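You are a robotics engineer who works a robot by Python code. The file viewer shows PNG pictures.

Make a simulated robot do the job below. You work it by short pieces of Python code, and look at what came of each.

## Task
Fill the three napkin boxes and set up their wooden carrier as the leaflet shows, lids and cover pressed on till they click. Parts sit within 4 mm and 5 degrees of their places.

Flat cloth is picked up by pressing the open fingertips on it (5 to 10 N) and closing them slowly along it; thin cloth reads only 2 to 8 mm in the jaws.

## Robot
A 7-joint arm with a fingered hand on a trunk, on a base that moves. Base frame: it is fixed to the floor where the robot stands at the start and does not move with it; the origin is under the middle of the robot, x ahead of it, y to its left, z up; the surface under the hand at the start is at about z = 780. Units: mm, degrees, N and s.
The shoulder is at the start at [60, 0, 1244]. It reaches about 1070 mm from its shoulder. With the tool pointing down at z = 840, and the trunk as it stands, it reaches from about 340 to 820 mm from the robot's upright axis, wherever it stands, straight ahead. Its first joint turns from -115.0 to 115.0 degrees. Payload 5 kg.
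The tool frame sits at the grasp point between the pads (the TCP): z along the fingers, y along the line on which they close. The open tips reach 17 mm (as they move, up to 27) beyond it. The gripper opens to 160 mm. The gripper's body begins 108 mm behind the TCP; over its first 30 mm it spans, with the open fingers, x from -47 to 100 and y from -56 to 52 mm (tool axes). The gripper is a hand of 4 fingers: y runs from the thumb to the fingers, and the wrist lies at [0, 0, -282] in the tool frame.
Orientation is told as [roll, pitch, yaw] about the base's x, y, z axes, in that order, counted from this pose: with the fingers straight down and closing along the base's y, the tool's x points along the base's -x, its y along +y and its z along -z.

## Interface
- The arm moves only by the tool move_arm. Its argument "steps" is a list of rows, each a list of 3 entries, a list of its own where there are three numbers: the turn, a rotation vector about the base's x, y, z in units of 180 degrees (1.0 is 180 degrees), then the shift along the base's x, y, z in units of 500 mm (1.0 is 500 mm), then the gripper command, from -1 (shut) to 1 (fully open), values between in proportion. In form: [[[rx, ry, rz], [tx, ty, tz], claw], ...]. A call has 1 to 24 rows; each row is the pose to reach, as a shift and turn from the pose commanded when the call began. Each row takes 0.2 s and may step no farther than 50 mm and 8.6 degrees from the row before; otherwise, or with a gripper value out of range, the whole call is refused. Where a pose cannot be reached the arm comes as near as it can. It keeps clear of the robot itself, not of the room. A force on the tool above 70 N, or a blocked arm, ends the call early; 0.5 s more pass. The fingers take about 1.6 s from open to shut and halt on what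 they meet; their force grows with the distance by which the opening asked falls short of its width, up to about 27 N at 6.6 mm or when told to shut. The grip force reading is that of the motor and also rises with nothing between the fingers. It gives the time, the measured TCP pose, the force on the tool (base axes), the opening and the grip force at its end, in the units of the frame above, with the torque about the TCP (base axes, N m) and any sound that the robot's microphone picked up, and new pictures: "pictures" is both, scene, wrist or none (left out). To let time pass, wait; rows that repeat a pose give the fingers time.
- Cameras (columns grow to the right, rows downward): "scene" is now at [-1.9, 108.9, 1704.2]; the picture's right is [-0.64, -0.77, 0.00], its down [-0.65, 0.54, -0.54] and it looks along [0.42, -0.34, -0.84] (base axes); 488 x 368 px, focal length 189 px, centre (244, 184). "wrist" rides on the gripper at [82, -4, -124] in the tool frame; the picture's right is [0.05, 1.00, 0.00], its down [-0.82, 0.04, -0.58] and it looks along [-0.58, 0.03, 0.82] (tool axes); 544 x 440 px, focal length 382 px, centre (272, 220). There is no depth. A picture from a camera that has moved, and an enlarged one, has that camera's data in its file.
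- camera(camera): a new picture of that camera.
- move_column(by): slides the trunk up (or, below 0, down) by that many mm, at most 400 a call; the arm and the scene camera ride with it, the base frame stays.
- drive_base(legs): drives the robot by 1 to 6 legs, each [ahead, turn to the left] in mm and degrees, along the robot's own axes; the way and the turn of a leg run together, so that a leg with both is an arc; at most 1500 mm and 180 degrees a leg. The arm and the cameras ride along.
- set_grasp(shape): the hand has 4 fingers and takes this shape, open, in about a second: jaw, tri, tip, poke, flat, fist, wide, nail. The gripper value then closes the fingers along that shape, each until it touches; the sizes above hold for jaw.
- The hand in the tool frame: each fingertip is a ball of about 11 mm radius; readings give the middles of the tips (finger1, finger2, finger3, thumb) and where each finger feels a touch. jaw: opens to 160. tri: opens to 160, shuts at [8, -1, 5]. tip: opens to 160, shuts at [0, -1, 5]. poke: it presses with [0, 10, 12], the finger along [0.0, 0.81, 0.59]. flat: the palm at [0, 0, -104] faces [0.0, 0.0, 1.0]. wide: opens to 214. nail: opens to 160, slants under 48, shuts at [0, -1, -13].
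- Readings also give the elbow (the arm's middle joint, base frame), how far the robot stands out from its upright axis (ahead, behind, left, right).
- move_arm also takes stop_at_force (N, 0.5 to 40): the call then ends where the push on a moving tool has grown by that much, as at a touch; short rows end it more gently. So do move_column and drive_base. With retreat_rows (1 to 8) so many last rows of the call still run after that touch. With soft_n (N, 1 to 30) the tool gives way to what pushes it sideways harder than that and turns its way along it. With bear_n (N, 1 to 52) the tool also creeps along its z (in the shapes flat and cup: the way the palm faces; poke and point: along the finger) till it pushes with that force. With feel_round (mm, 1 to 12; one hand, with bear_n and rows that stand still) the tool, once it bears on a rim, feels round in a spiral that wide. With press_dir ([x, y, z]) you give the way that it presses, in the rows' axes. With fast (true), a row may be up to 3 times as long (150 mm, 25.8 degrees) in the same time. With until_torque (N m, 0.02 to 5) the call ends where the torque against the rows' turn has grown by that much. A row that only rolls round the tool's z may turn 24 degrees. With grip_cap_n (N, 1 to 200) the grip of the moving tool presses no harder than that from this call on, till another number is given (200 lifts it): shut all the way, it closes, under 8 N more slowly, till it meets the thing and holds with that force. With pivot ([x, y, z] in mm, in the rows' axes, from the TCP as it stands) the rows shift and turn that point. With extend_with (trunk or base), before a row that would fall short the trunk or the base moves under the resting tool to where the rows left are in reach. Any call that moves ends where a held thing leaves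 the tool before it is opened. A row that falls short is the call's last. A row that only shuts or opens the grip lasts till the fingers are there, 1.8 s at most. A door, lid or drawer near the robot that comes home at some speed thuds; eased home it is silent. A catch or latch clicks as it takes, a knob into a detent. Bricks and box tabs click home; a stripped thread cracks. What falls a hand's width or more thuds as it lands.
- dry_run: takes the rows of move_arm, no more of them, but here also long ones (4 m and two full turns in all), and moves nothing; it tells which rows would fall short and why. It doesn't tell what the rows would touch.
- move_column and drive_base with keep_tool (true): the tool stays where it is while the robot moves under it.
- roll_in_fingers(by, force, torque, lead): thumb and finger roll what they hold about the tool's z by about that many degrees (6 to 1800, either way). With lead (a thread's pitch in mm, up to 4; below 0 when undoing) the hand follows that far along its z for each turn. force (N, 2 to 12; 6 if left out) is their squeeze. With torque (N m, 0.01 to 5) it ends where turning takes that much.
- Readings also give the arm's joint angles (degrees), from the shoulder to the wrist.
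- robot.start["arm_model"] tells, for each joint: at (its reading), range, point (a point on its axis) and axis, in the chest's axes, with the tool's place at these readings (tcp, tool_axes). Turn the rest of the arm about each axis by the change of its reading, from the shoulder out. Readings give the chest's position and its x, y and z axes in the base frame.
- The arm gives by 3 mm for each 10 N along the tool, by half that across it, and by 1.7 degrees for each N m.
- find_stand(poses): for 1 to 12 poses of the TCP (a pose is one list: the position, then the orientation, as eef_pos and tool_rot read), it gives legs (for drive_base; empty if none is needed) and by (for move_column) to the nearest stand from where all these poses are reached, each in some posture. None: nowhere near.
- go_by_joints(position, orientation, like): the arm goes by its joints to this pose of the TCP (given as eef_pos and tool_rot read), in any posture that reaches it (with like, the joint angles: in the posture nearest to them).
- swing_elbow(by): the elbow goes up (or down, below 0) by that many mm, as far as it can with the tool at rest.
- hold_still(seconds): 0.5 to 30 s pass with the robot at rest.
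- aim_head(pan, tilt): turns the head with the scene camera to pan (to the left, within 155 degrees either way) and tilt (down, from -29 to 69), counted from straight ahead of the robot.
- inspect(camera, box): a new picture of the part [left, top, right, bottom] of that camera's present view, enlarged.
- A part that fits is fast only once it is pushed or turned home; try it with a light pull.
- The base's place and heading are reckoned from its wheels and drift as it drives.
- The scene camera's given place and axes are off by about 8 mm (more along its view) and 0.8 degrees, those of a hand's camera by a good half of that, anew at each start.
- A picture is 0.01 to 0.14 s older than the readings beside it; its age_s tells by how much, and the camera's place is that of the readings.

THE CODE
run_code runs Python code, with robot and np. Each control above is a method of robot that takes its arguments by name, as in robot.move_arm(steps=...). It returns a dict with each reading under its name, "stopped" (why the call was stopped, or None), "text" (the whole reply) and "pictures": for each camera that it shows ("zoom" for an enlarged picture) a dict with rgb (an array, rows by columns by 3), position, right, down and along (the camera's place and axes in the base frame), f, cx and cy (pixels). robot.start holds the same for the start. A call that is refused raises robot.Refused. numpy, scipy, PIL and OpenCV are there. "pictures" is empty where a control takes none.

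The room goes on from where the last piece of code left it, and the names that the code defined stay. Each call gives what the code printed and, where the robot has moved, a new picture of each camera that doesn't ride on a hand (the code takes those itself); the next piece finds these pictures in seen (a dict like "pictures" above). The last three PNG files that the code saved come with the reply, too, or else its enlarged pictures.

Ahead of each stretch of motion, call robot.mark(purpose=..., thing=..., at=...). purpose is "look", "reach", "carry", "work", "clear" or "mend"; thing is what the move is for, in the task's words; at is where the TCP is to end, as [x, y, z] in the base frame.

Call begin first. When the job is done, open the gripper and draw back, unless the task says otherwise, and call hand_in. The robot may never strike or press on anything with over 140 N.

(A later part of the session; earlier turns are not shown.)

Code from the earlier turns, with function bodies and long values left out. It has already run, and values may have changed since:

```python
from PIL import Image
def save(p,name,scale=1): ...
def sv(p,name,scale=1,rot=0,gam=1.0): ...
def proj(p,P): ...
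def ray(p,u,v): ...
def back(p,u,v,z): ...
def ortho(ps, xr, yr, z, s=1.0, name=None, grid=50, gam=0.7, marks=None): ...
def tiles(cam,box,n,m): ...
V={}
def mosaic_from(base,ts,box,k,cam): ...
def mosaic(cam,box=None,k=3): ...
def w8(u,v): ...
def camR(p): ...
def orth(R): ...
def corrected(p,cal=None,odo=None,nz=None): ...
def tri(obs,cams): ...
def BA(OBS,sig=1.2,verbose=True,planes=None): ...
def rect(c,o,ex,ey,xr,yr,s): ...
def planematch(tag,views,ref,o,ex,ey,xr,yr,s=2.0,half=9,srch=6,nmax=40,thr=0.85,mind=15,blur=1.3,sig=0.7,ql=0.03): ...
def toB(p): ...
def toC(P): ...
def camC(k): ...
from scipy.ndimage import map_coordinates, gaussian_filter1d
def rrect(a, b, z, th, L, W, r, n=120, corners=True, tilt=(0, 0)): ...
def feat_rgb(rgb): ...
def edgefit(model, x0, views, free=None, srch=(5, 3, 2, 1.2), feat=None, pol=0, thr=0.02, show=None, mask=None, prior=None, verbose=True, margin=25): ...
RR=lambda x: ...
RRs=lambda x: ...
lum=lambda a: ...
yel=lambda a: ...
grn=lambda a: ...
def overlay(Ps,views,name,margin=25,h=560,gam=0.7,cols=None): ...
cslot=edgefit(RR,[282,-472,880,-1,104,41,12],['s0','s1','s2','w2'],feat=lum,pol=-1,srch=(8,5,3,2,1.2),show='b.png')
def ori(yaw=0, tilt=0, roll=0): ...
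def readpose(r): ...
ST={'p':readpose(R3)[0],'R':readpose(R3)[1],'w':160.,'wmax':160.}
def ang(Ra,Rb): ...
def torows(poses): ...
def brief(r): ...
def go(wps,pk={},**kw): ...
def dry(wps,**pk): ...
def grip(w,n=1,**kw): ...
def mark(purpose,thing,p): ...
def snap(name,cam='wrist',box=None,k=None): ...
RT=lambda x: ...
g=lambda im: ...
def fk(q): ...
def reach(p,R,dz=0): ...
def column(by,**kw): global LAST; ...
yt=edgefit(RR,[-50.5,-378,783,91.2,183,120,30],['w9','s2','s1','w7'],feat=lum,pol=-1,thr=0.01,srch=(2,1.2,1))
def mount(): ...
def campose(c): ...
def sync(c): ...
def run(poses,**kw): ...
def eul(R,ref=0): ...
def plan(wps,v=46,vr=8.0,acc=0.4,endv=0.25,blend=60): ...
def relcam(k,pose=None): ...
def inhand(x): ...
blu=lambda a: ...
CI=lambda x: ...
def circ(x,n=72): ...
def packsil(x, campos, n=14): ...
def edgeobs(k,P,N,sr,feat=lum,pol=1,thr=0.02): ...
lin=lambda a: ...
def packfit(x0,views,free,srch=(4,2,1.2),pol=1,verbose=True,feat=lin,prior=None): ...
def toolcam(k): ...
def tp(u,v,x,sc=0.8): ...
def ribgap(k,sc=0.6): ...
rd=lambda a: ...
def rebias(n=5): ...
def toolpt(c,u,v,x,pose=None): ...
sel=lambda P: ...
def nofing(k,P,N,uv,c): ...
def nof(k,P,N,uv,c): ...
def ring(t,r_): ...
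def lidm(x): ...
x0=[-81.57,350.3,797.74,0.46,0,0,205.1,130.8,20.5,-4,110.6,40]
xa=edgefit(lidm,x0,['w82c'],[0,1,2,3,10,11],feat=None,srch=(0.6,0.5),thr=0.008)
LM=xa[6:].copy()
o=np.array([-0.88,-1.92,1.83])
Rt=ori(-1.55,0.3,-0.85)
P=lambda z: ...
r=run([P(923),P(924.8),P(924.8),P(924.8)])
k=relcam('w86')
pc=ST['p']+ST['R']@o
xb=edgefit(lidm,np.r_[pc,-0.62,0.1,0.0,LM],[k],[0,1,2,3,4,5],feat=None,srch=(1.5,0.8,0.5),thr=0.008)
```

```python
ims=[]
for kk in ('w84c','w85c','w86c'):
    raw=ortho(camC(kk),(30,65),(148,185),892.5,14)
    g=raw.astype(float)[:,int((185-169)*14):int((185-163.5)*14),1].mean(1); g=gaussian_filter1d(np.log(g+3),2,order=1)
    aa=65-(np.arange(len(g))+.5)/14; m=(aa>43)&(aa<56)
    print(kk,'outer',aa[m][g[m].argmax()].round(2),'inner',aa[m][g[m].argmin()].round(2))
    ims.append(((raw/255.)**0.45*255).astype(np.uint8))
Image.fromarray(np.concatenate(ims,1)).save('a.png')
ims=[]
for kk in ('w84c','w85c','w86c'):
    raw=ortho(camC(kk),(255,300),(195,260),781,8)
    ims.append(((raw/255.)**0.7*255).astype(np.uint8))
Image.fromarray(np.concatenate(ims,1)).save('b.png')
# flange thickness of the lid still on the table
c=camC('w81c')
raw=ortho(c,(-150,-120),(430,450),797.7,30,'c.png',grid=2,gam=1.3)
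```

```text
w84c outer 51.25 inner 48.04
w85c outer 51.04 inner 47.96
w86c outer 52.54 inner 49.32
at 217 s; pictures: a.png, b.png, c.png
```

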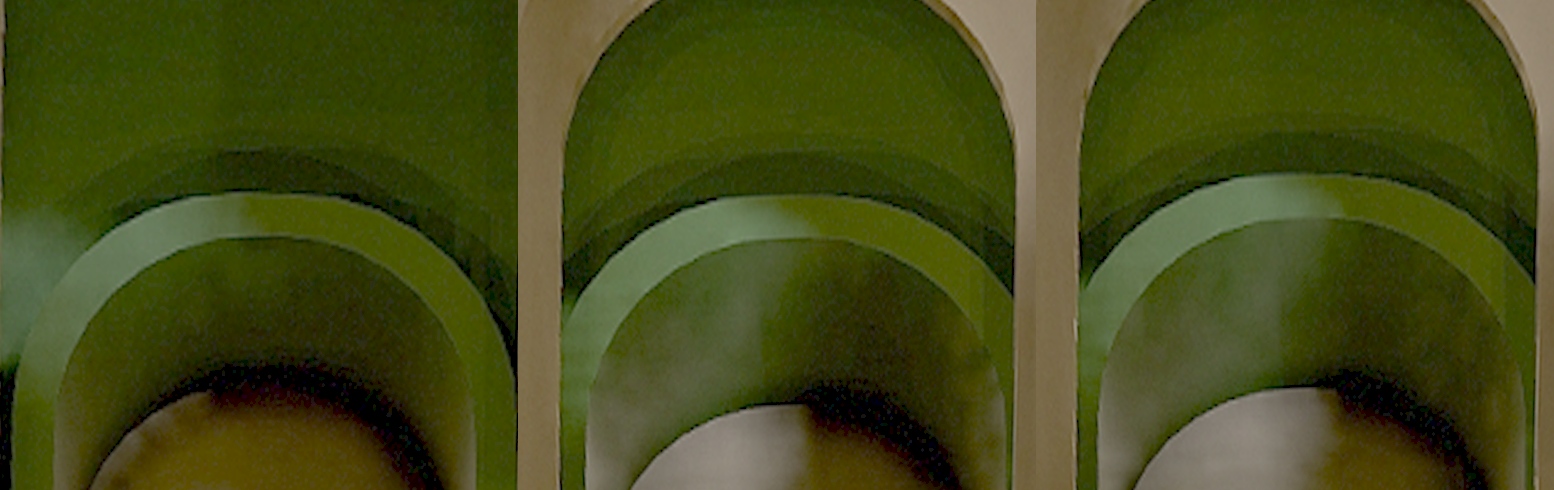

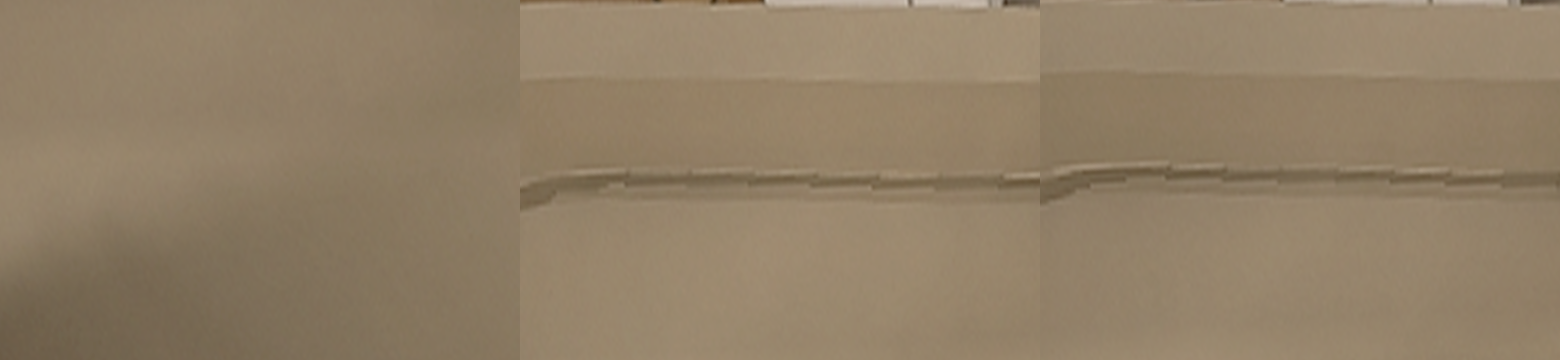

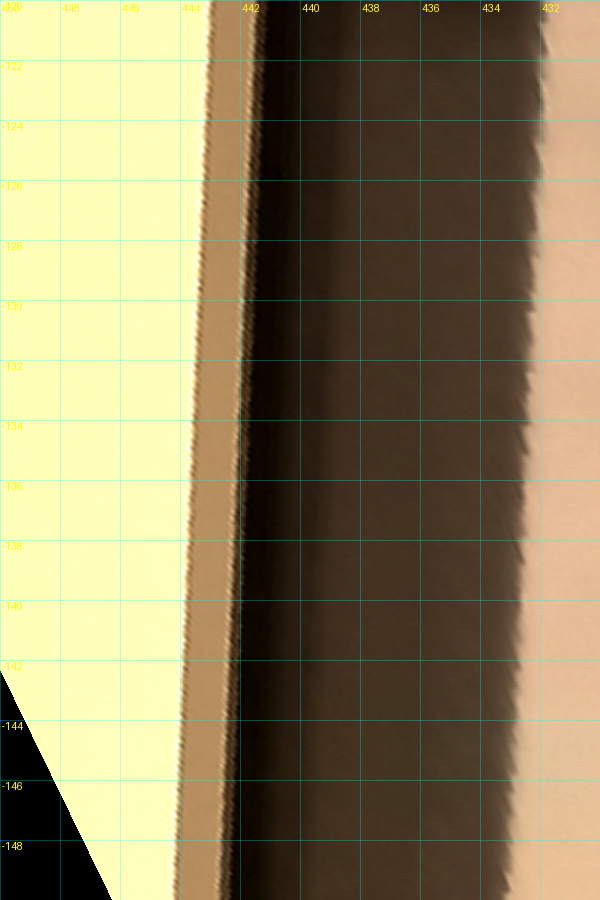

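```python
mark('clear','lid on the blue box',(-2.7,168,960))
r=run([(np.array([-2.7,168.0,923.0]),Rt,118),(np.array([-2.7,168.0,923.0]),Rt,146)])
Rl=ori(-2.1); gl=np.array([-74.8,506.6,799.7])
mark('reach','lid (for the red box)',gl)
wps=[((-4,172,958),None,148,16),((-55,420,950),ori(-2),148,70),((gl[0],gl[1],860),Rl,148,40),(gl,Rl,148)]
ps=plan(wps,acc=0.34)
for p,R,w in ps: print(p.round(0),eul(R).round(0),round(w))
dry(wps,acc=0.34)
r=go(wps,pk=dict(acc=0.34))
snap('w87'); k=relcam('w87'); snap('s87','scene',[195,160,310,230])
xa=edgefit(lidm,np.r_[-74.4,506.1,797.7,-1.9,0,0,LM],[k],[0,1,2,3],feat=None,srch=(3,1.5,0.8,0.5),thr=0.008)
print(inhand(xa[:4])); overlay([lidm(xa)[0]],[k],'a.png',h=700,margin=50,gam=1.0); sv(V['s87'],'b.png',2,gam=0.9)
```

```text
t 218.9 at [ -2.5 168.6 923.2] -cmd [0.2 0.6 0.2] rot [-0.16 -0.2  -0.06] F [-0.8 -0.2  0.4] M [-0.02 -0.04  0.  ] w 145.3 gf 0.1 | stopped: None
   fingertips: [[30.1, 83.9, 6.4], [0.6, 82.3, 7.1], [-29.9, 83.0, 7.6], [0.5, -86.3, 3.0]] | joint angles: [-70.1, 48.8, -36.3, 126.4, -104.1, -32.3, 80.7] | elbow: [348.1, -85.8, 1542.4] | joints allow a turn about the tool's z of: [90.0, -290.0] | trunk travel left (down, up): [-923.0, 67.0]
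[ -3. 170. 937.] [-2.  0. -1.] 147
[ -7. 185. 957.] [-2.  0. -1.] 148
[-15. 227. 956.] [-2.  0. -1.] 148
[-24. 269. 955.] [-2.  0. -1.] 148
[-32. 310. 954.] [-2.  0. -0.] 148
[-41. 352. 952.] [-2.  0. -0.] 148
[-50. 393. 946.] [-2.  0. -0.] 148
[-58. 432. 930.] [-2.  0. -0.] 148
[-65. 464. 904.] [-2. -0.  0.] 148
[-71. 492. 872.] [-2. -0.  0.] 148
[-75. 506. 835.] [-2. -0.  0.] 148
[-75. 507. 810.] [-2. -0.  0.] 148
[-75. 507. 800.] [-2. -0.  0.] 148
13 rows: every row is in reach
fingertips at the last pose, as now bent (base frame): [[530.0, 267.0, 794.0], [559.0, 258.0, 793.0], [588.0, 251.0, 793.0], [517.0, 94.0, 796.0]]
rows 13
t 221.9 at [-75.5 506.7 799.1] -cmd [-0.7  0.1 -0.6] rot [-0.2   0.01  0.29] F [-0.2 -0.1  0.7] M [ 0.   -0.02  0.01] w 148.9 gf 0.0 | stopped: None
   fingertips: [[29.8, 85.2, 5.7], [-0.2, 83.5, 7.6], [-29.9, 84.4, 7.2], [0.4, -85.4, 5.4]] | joint angles: [-86.6, 80.6, -35.4, 71.6, -112.0, -52.2, 142.7] | elbow: [284.3, 26.3, 1342.7] | joints allow a turn about the tool's z of: [30.0, -330.0] | trunk travel left (down, up): [-923.0, 67.0]
[-74.27 505.95 798.59  -2.33   0.     0.   205.1  130.8   20.5   -4.   110.74  40.21] {'w87c': (198, 0.27)}
(array([-0.55, -0.63,  1.11]), array([[-1., -0.,  0.],
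       [-0.,  1.,  0.],
       [ 0.,  0., -1.]]))
at 222 s; pictures: scene, a.png, b.png
```

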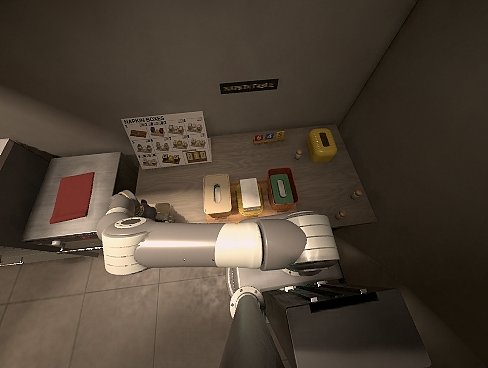

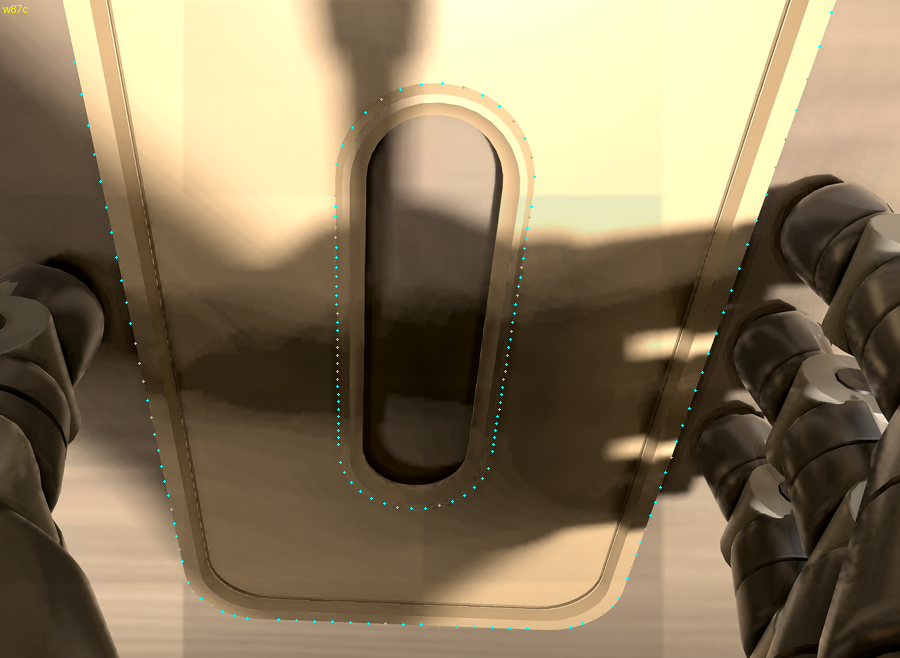

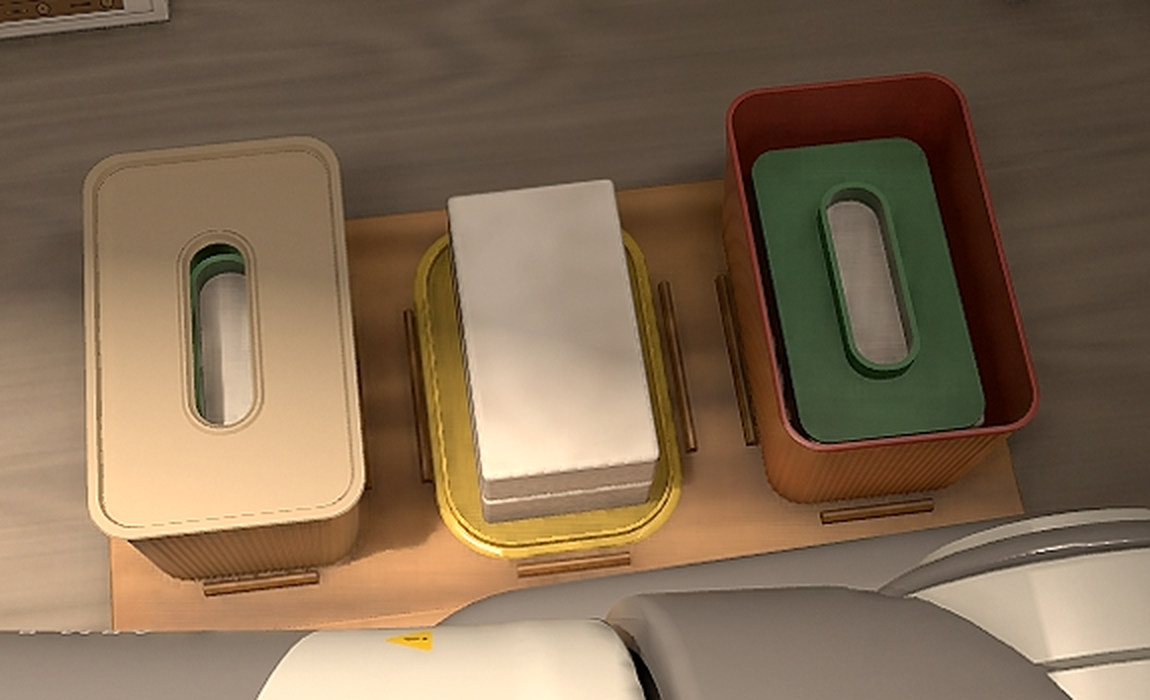

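```python
xr=edgefit(RR,[-1.2,-164.1,919.5,-0.5,199.6,125.8,20.6],['s87'],[0,1,3],feat=rd,pol=1,srch=(2,1.5))
xf=edgefit(RR,[-1,-164.3,879,-0.2,166.64,94.76,14.8],['s87'],[0,1,3],feat=grn,pol=1,srch=(2,1.5))
xl=edgefit(RR,[-2.5,165.4,922,-0.6,205.1,130.8,20.5],['s87'],[0,1,3],feat=lum,pol=1,srch=(2,1.5))
r=grip(118,grip_cap_n=10)
mark('carry','lid onto the red box',(-0.6,-164.3,923))
Rt=ori(-0.9)
wps=[((-72,490,880),None,None,50),((-55,380,972),None,None,50),((-0.8,-162.3,972),Rt,None,16),((-0.8,-162.3,946),None,None)]
ps=plan(wps,v=46,acc=0.3)
for p,R,w in ps: print(p.round(0),eul(R).round(0),round(w))
r=go(wps,pk=dict(v=46,acc=0.3))
snap('w88'); k=relcam('w88')
pc=ST['p']+ST['R']@np.array([-0.6,-1,1.2])
xb=edgefit(lidm,np.r_[pc,-0.8,0.3,0.1,LM],[k],[0,1,2,3,4,5],feat=None,srch=(3,1.5,0.8,0.5),thr=0.008)
overlay([lidm(xb)[0]],[k],'a.png',h=1200,margin=50,gam=1.0)
ortho(camC(k),(-60,100),(-195,-130),892.5,8,'b.png',grid=10,gam=0.5);
```

```text
[  -2.13 -163.18  919.5    -0.35  199.6   125.8    20.6 ] {'s87': (112, 0.69)}
[  -0.18 -164.62  879.     -0.23  166.64   94.76   14.8 ] {'s87': (115, 0.26)}
[ -3.06 164.87 922.    -0.47 205.1  130.8   20.5 ] {'s87': (118, 0.07)}
t 223.3 at [-75.7 506.8 799.5] -cmd [-0.9  0.2 -0.2] rot [-0.1   0.    0.39] F [0.8 0.4 0.2] M [ 0.03  0.02 -0.01] w 125.2 gf 10.3 | stopped: None
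   mean force: [-0.08, -0.13, 0.09] | fingertips: [[29.4, 71.8, 5.7], [-0.4, 71.7, 6.7], [-30.5, 72.0, 7.6], [-0.5, -78.6, 5.1]] | touch: [[30.2, 63.3, 5.9], [-0.7, 63.0, 6.4], [-29.9, 63.0, 5.2], [-0.5, -68.2, 4.2]] | joint angles: [-86.6, 80.5, -35.4, 71.7, -111.9, -52.1, 142.4] | elbow: [285.8, 27.7, 1345.6] | joints allow a turn about the tool's z of: [30.0, -330.0] | trunk travel left (down, up): [-923.0, 67.0]
[-74. 504. 813.] [-2. -0.  0.] 118
[-73. 498. 839.] [-2. -0.  0.] 118
[-71. 483. 876.] [-2. -0.  0.] 118
[-66. 454. 910.] [-2. -0.  0.] 118
[-61. 420. 939.] [-2. -0.  0.] 118
[-56. 382. 962.] [-2. -0.  0.] 118
[-51. 338. 972.] [-2. -0.  0.] 118
[-46. 294. 972.] [-2. -0.  0.] 118
[-42. 249. 972.] [-2. -0.  0.] 118
[-37. 204. 972.] [-2. -0.  0.] 118
[-33. 160. 972.] [-2. -0.  0.] 118
[-29. 115. 972.] [-2. -0.  0.] 118
[-24.  70. 972.] [-1. -0.  0.] 118
[-20.  26. 972.] [-1. -0.  0.] 118
[-15. -19. 972.] [-1. -0.  0.] 118
[-11. -64. 972.] [-1. -0.  0.] 118
[  -6. -108.  972.] [-1. -0.  0.] 118
[  -2. -146.  972.] [-1. -0.  0.] 118
[  -1. -162.  957.] [-1. -0.  0.] 118
[  -1. -162.  946.] [-1. -0.  0.] 118
rows 20
t 227.8 at [  -1.2 -163.8  945.1] -cmd [-0.4 -1.5 -0.9] rot [-0.   -0.1   0.29] F [ 0.1 -0.2 -1.2] M [ 0.02 -0.01  0.01] w 123.5 gf 9.8 | stopped: None
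   fingertips: [[29.4, 71.8, 5.7], [-0.1, 72.8, 6.1], [-29.8, 71.4, 6.7], [-0.5, -78.6, 5.1]] | touch: [[29.6, 62.4, 5.0], [-0.4, 63.7, 4.8], [-29.8, 63.5, 5.6], [-0.4, -68.4, 4.2]] | joint angles: [-24.8, 44.0, -42.1, 139.6, -90.1, -32.6, 12.2] | elbow: [457.8, -295.5, 1572.0] | joints allow a turn about the tool's z of: [160.0, -230.0] | trunk travel left (down, up): [-923.0, 67.0]
[   0.41 -165.23  945.11   -1.07    0.32   -0.84  205.1   130.8    20.5    -4.    110.74   40.21] {'w88c': (189, 0.23)}
at 228 s; pictures: scene, a.png, b.png
```

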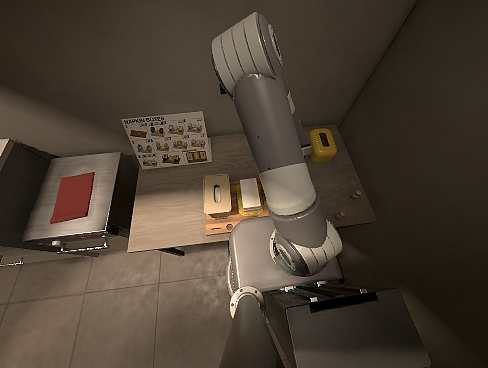

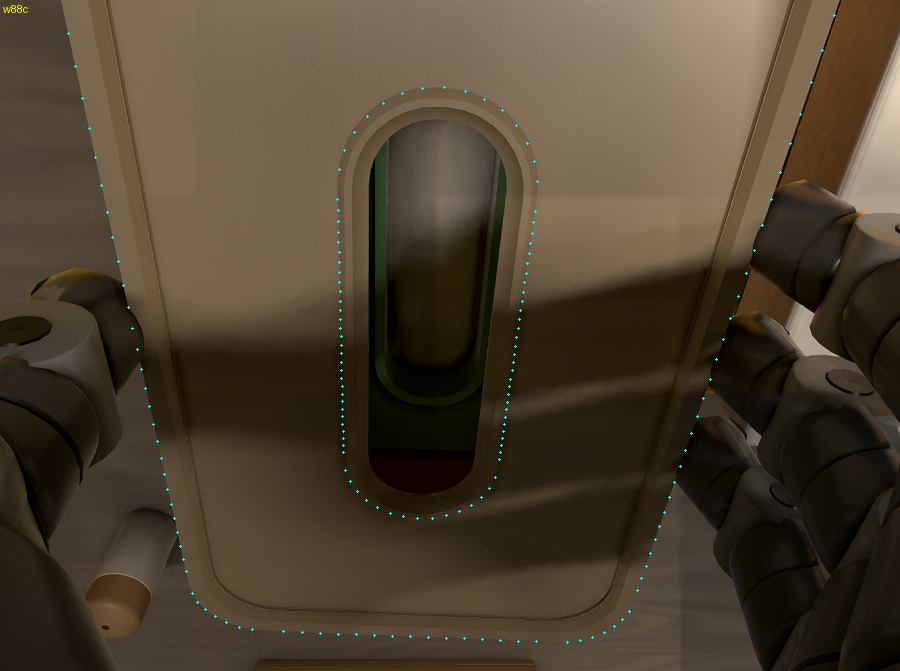

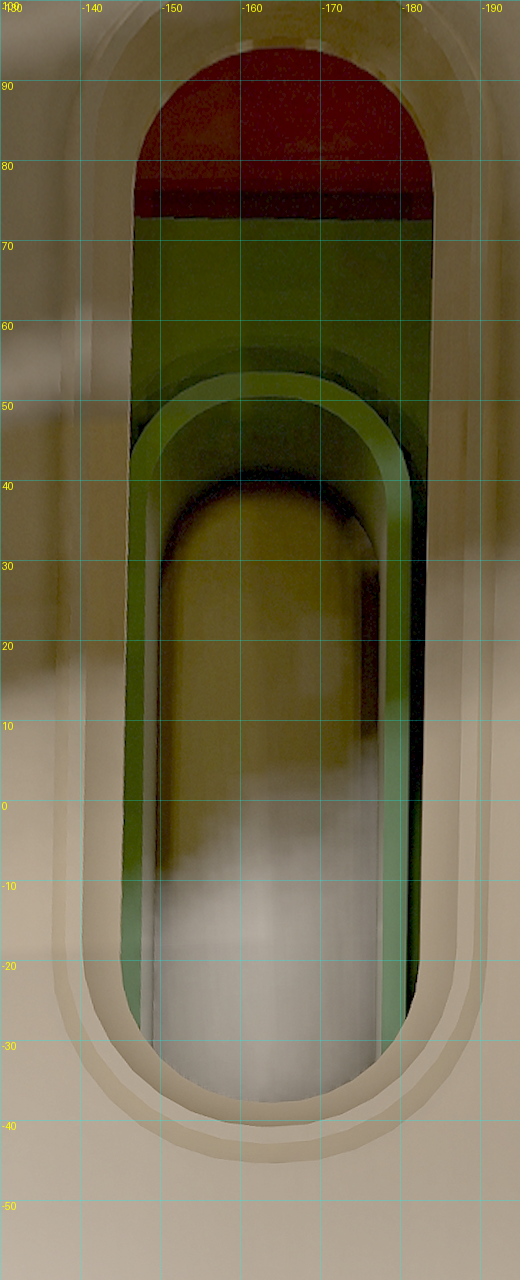

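```python
Rt=ori(-0.8,-0.75,-0.3)
P=lambda z:(np.array([-0.9,-159.9,z]),Rt,118)
r=run([P(942),P(939),P(936),P(933),P(929),P(925),P(923),P(921.5)],stop_at_force=5)
snap('w89'); k=relcam('w89')
pc=ST['p']+ST['R']@np.array([-1.2,-2.9,0.9])
xb=edgefit(lidm,np.r_[pc,-0.95,0.0,0.0,LM],[k],[0,1,2,3,4,5],feat=None,srch=(1.5,0.8,0.5),thr=0.008)
overlay([lidm(xb)[0]],[k],'a.png',h=700,margin=50,gam=0.8)
```

```text
t 229.7 at [  -2.2 -160.4  922.1] -cmd [-1.3 -0.5  0.6] rot [-0.11 -0.55  0.29] F [ 0.5 -0.1  1.2] M [-0.01  0.04 -0.03] w 123.5 gf 9.7 | stopped: None
   fingertips: [[29.5, 71.4, 6.3], [0.1, 70.6, 6.8], [-29.8, 71.4, 6.7], [-0.5, -78.6, 5.1]] | touch: [[30.0, 62.6, 4.3], [-0.4, 62.3, 5.4], [-30.3, 63.3, 4.9], [0.0, -68.2, 2.6]] | joint angles: [-23.1, 47.6, -38.6, 138.3, -85.0, -31.3, 8.3] | elbow: [473.2, -298.1, 1552.1] | joints allow a turn about the tool's z of: [160.0, -210.0] | trunk travel left (down, up): [-923.0, 67.0]
[   0.35 -162.85  920.87   -0.95    0.07    0.25  205.1   130.8    20.5    -4.    110.74   40.21] {'w89c': (191, 0.19)}
at 230 s; pictures: scene, a.png
```

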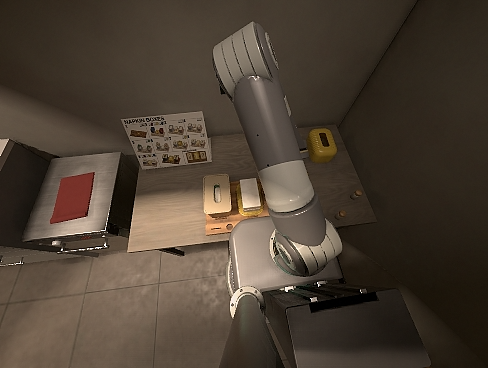

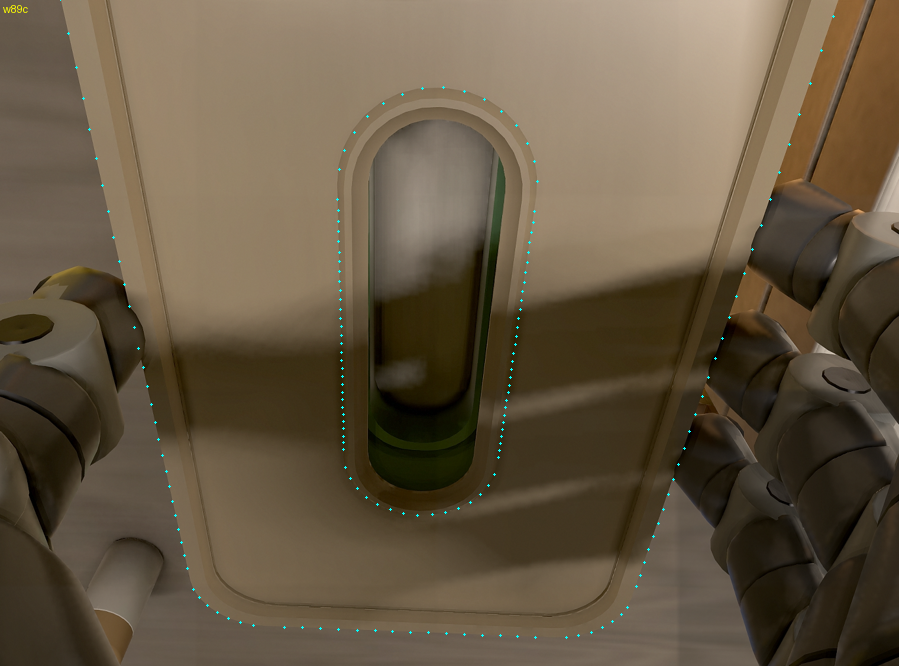

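```python
mark('work','lid of the red box (press home, light pull)',(-0.9,-159.9,921))
r=run([P(920.3),P(919.2),P(919.2),P(919.2)],stop_at_force=9)
snap('w90'); k=relcam('w90')
pc=ST['p']+ST['R']@np.array([-1.2,-2.9,0.3])
xb=edgefit(lidm,np.r_[pc,-0.95,0.0,0.0,LM],[k],[0,1,2,3,4,5],feat=None,srch=(1.5,0.8,0.5),thr=0.008)
sv(V['w90'],'a.png',0.4)
```

```text
t 230.6 at [  -1.3 -159.4  920.1] -cmd [-0.4  0.5  0.9] rot [-0.11 -0.55  0.19] F [-0.2 -0.6  3.4] M [-0.    0.02  0.01] w 123.4 gf 9.9 | stopped: None
   mean force: [0.48, -0.91, 3.05] | fingertips: [[29.5, 71.4, 6.3], [0.1, 70.6, 6.8], [-29.8, 71.4, 6.7], [-0.5, -78.6, 5.1]] | touch: [[31.0, 63.0, 4.0], [0.0, 63.0, 4.5], [-30.2, 63.0, 4.2], [0.2, -68.2, 3.4]] | joint angles: [-22.9, 47.8, -38.4, 138.2, -84.6, -31.3, 8.0] | elbow: [476.9, -298.8, 1551.3] | joints allow a turn about the tool's z of: [160.0, -210.0] | trunk travel left (down, up): [-923.0, 67.0] | heard: snap
[   0.42 -162.86  919.05   -0.95    0.11    0.31  205.1   130.8    20.5    -4.    110.74   40.21] {'w90c': (190, 0.2)}
at 231 s; pictures: scene, a.png
```

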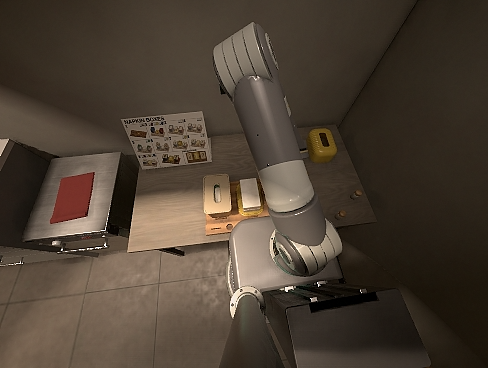

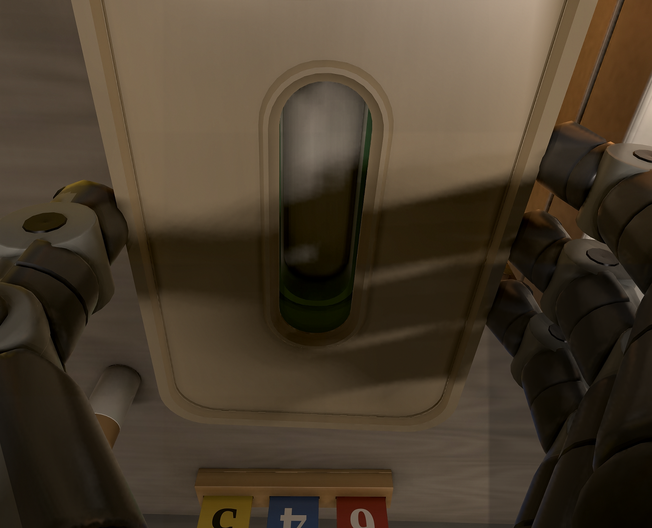

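```python
r=run([P(921.5),P(923.3),P(923.3),P(923.3)])
snap('s91','scene',[290,115,350,175])
def holef(rgb): return -lum(rgb)
cs2=edgefit(RR,list(cslot),['s91'],[0,1,3],feat=lum,pol=-1,srch=(3,2,1.2),show='a.png',margin=120)
print(yt)
```

```text
t 231.5 at [  -1.8 -160.1  921.8] -cmd [-0.9 -0.2 -1.5] rot [-0.11 -0.55  0.19] F [ 0.3 -0.6 -4.5] M [0.01 0.   0.03] w 123.1 gf 9.9 | stopped: None
   mean force: [-0.1, 0.02, -3.74] | fingertips: [[29.5, 71.4, 6.3], [0.1, 70.6, 6.8], [-29.8, 71.4, 6.7], [-0.5, -78.6, 5.1]] | touch: [[30.4, 62.0, 6.0], [0.1, 62.9, 5.1], [-30.2, 63.0, 5.3], [-0.3, -67.4, 3.7]] | joint angles: [-23.1, 47.5, -38.6, 138.3, -85.1, -31.3, 8.4] | elbow: [471.0, -300.6, 1552.8] | joints allow a turn about the tool's z of: [160.0, -190.0] | trunk travel left (down, up): [-923.0, 67.0]
[ 280.97 -478.99  879.17   -1.87  103.74   40.86   12.8 ] {'s91': (118, 0.25)}
[ -50.08 -380.02  788.75   91.01  184.68  120.03   34.34]
at 232 s; pictures: scene, a.png
```

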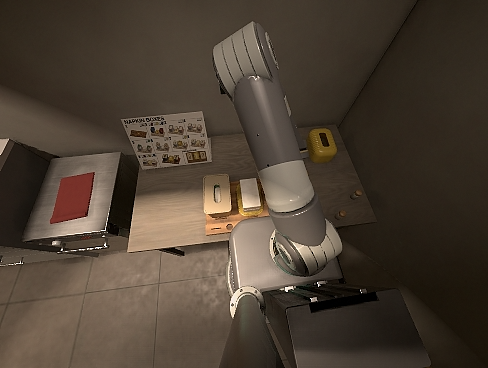

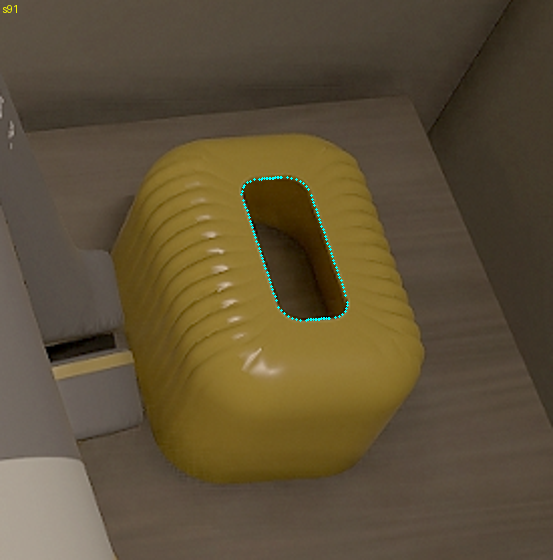

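```python
mark('clear','lid on the red box',(-0.9,-159.9,955))
r=run([(np.array([-0.9,-159.9,921.3]),Rt,118),(np.array([-0.9,-159.9,921.3]),Rt,150)])
Rc=ori(-2.0); gc=np.array([281.8,-478,905])
mark('reach','yellow cover',(gc[0],gc[1],840))
wps=[((4,-165,958),None,152,16),((235,-425,955),ori(-2),154,60),(gc+[0,0,20],Rc,154,15),(gc,Rc,154)]
ps=plan(wps,acc=0.34)
for p,R,w in ps: print(p.round(0),eul(R).round(0),round(w))
dry(wps+[(gc-[0,0,68],Rc,154)],acc=0.34)
r=go(wps,pk=dict(acc=0.34))
snap('w92'); k=relcam('w92'); snap('s92','scene',[195,160,310,235])
sv(V['w92'],'a.png',1,gam=0.8); sv(V['s92'],'b.png',2,gam=0.9)
```

```text
t 233.1 at [  -1.4 -161.   921.6] -cmd [-0.5 -1.1  0.3] rot [-0.11 -0.55  0.19] F [ 0.2 -0.7 -0.6] M [ 0.01 -0.01  0.01] w 149.2 gf 0.0 | stopped: None
   fingertips: [[29.5, 86.1, 6.1], [0.3, 86.2, 5.8], [-30.2, 85.1, 6.6], [-0.3, -88.2, 4.1]] | joint angles: [-23.0, 47.7, -38.4, 138.3, -84.8, -31.2, 8.1] | elbow: [471.0, -300.6, 1552.8] | joints allow a turn about the tool's z of: [160.0, -210.0] | trunk travel left (down, up): [-923.0, 67.0]
[   1. -162.  936.] [-1. -1. -0.] 151
[  12. -174.  958.] [-1. -1. -0.] 152
[  41. -207.  958.] [-1. -1. -0.] 152
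[  70. -240.  957.] [-1. -1. -0.] 153
[  99. -272.  957.] [-1. -0. -0.] 153
[ 128. -305.  956.] [-1. -0. -0.] 153
[ 158. -338.  956.] [-2. -0. -0.] 153
[ 187. -371.  956.] [-2. -0. -0.] 154
[ 216. -403.  954.] [-2. -0. -0.] 154
[ 244. -436.  947.] [-2. -0. -0.] 154
[ 270. -464.  933.] [-2. -0.  0.] 154
[ 281. -478.  916.] [-2. -0.  0.] 154
[ 282. -478.  905.] [-2. -0.  0.] 154
14 rows: every row is in reach
fingertips at the last pose, as now bent (base frame): [[669.0, -769.0, 831.0], [698.0, -777.0, 831.0], [727.0, -785.0, 831.0], [655.0, -945.0, 833.0]]
rows 13
t 236.2 at [ 281.5 -477.2  904.9] -cmd [-0.3  0.8 -0.1] rot [ 0.19 -0.31  0.09] F [-0.9  0.2  0. ] M [ 0.   -0.02  0.  ] w 151.9 gf 0.1 | stopped: None
   fingertips: [[30.3, 87.8, 5.9], [-0.7, 86.6, 6.2], [-29.8, 87.3, 6.2], [0.8, -89.1, 3.9]] | joint angles: [16.7, 81.0, -44.3, 52.4, -108.2, -73.4, 58.8] | elbow: [496.7, -545.7, 1345.1] | joints allow a turn about the tool's z of: [110.0, -240.0] | trunk travel left (down, up): [-923.0, 67.0]
at 236 s; pictures: scene, a.png, b.png
```

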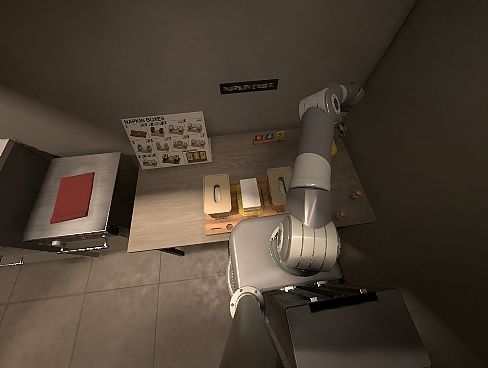

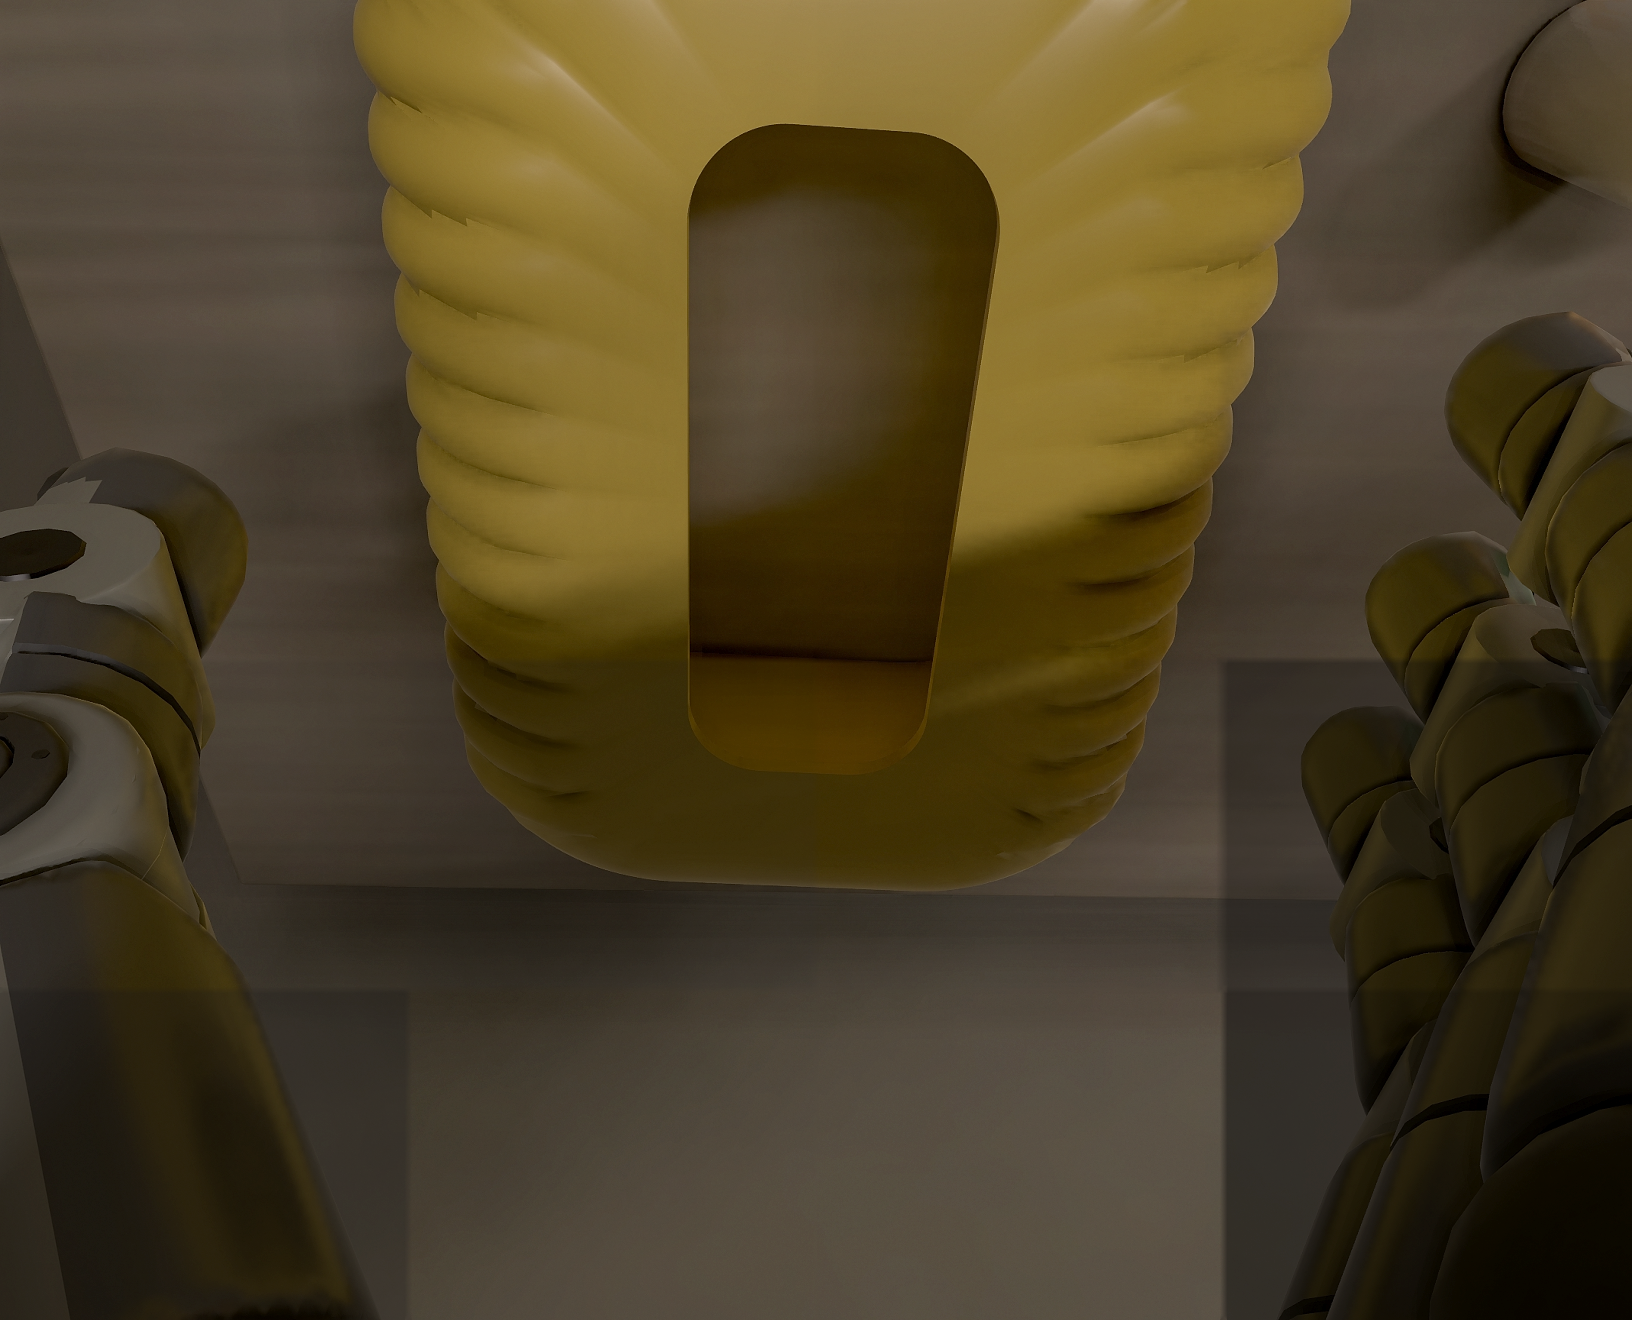

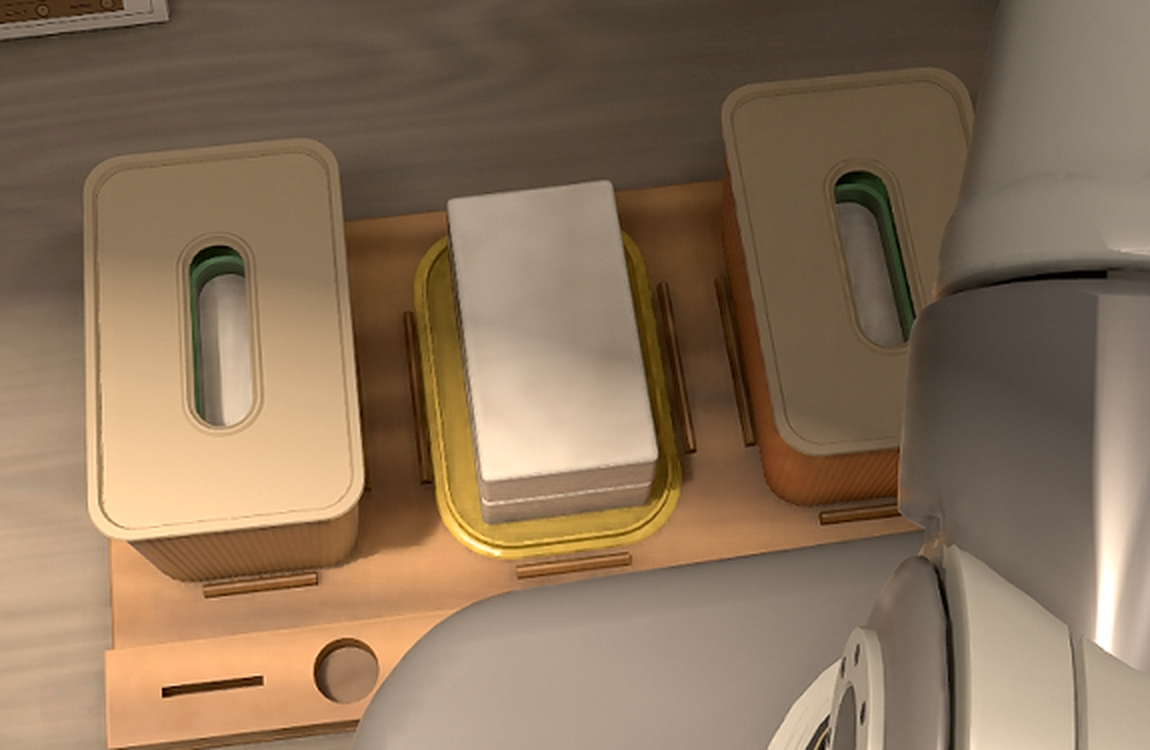

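```python
xc=edgefit(RR,[281.8,-479,879.2,-2.0,103.74,40.86,12.8],[k],[0,1,3,4,5,6],feat=None,srch=(2,1.2,0.6),thr=0.006,show='a.png',margin=80)
print(inhand(xc[:4]))
for s in ('s92','s87'):
    xl=edgefit(RR,[-2.5,165.4,922,-0.6,205.1,130.8,20.5],[s],[0,1,3],feat=lum,pol=1,srch=(2,1.5))
    xy=edgefit(RR,[-0.9,1.5,795,0,200,135,39],[s],[0,1,3],feat=yel,pol=1,srch=(2.5,1.5),mask=lambda k,P,N,uv,c:P[:,0]<62)
    xp=packfit([0,1,875.6,0.3,160,90,2.2],[s],[0,1,3],feat=lum)
xl2=edgefit(RR,[-1,-164.3,922,-0.6,205.1,130.8,20.5],['s92'],[0,1,3],feat=lum,pol=0,srch=(2,1.5))
ortho(camC('s92'),(-125,115),(-105,105),796,5,'b.png',grid=10,gam=0.9);
```

```text
[ 282.66 -477.56  879.2    -2.26  106.67   41.17   13.08] {'w92c': (118, 0.12)}
(array([-0.84,  0.46, 25.8 ]), array([[-1., -0.,  0.],
       [-0.,  1.,  0.],
       [ 0.,  0., -1.]]))
[ -3.21 164.97 922.    -0.5  205.1  130.8   20.5 ] {'s92': (118, 0.24)}
[  0.55   1.38 795.     0.   200.   135.    39.  ] {'s92': (63, 0.21)}
[ -0.9    0.29 875.6    0.41 160.    90.     2.2    0.     0.  ] {'s92': [14, 0, 0, 28]} med 0.0
[ -3.06 164.87 922.    -0.47 205.1  130.8   20.5 ] {'s87': (118, 0.07)}
[  0.25   0.86 795.    -0.08 200.   135.    39.  ] {'s87': (63, 0.22)}
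[ -0.74   0.33 875.6    0.38 160.    90.     2.2    0.     0.  ] {'s87': [14, 0, 0, 28]} med 0.0
[  -1.09 -163.32  922.     -0.73  205.1   130.8    20.5 ] {'s92': (77, 0.22)}
at 236 s; pictures: a.png, b.png
```

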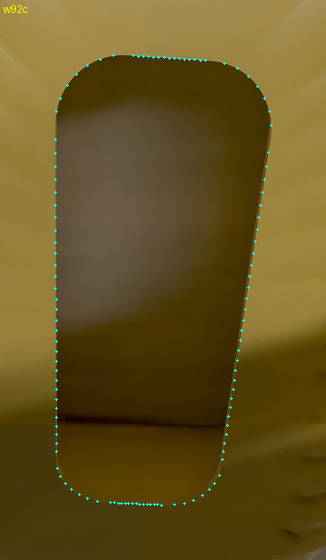

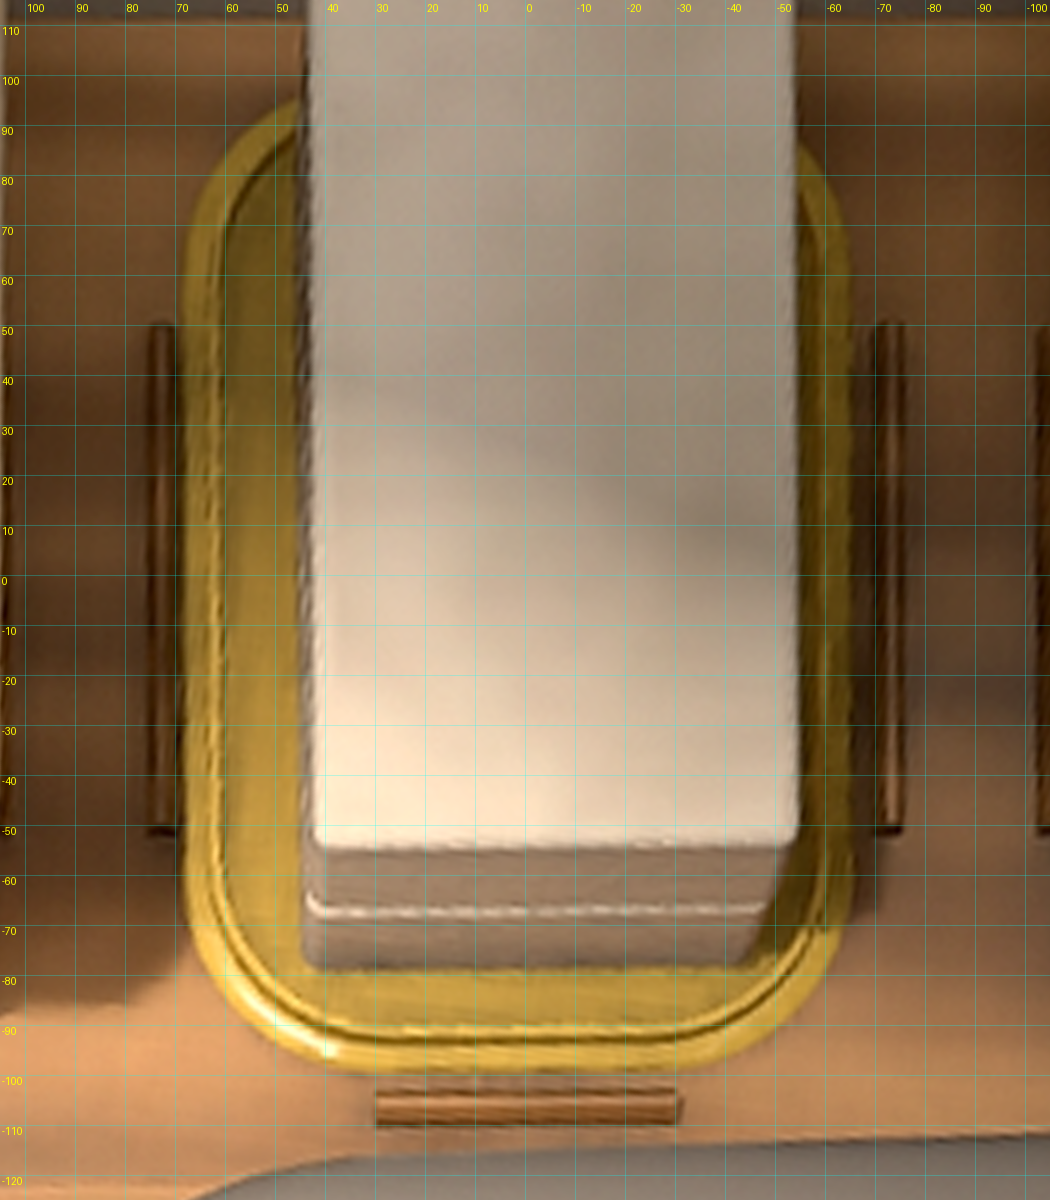

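```python
Rc=ori(-2.25)
r=go([((282.2,-475.8,838),Rc,154)],pk=dict(v=30))
snap('w93'); k=relcam('w93')
xc=edgefit(RR,[282.2,-477.56,880,-2.26,106,41,13],['w92c',k],[0,1,2,3,4,5,6],feat=None,srch=(2,1.2,0.6),thr=0.006,show='a.png',margin=300)
xc1=edgefit(RR,xc,[k],[0,1,2,3],feat=None,srch=(1.2,0.6),thr=0.006)
print(inhand(xc1[:4]))
sv(V['w93'],'b.png',0.6,gam=0.7)
```

```text
rows 5
t 237.5 at [ 281.9 -476.8  837.9] -cmd [-0.3 -1.  -0.1] rot [ 0.19 -0.31  0.24] F [-0.3 -0.7  0.1] M [ 0.01 -0.01  0.  ] w 151.9 gf 0.1 | stopped: None
   fingertips: [[30.3, 87.8, 5.9], [-0.7, 86.6, 6.2], [-29.8, 87.3, 6.2], [0.8, -89.1, 3.9]] | joint angles: [18.5, 88.4, -43.8, 46.1, -107.3, -70.4, 59.4] | elbow: [494.3, -553.0, 1297.8] | joints allow a turn about the tool's z of: [110.0, -240.0] | trunk travel left (down, up): [-923.0, 67.0]
[ 281.93 -477.54  880.57   -2.19  105.77   40.89   13.12] {'w92c': (106, 0.25), 'w93c': (87, 0.51)}
[ 281.91 -476.63  880.64   -2.43  105.77   40.89   13.12] {'w93c': (102, 0.22)}
(array([  0.26,  -0.84, -42.64]), array([[-1., -0.,  0.],
       [-0.,  1.,  0.],
       [ 0.,  0., -1.]]))
at 238 s; pictures: scene, a.png, b.png
```

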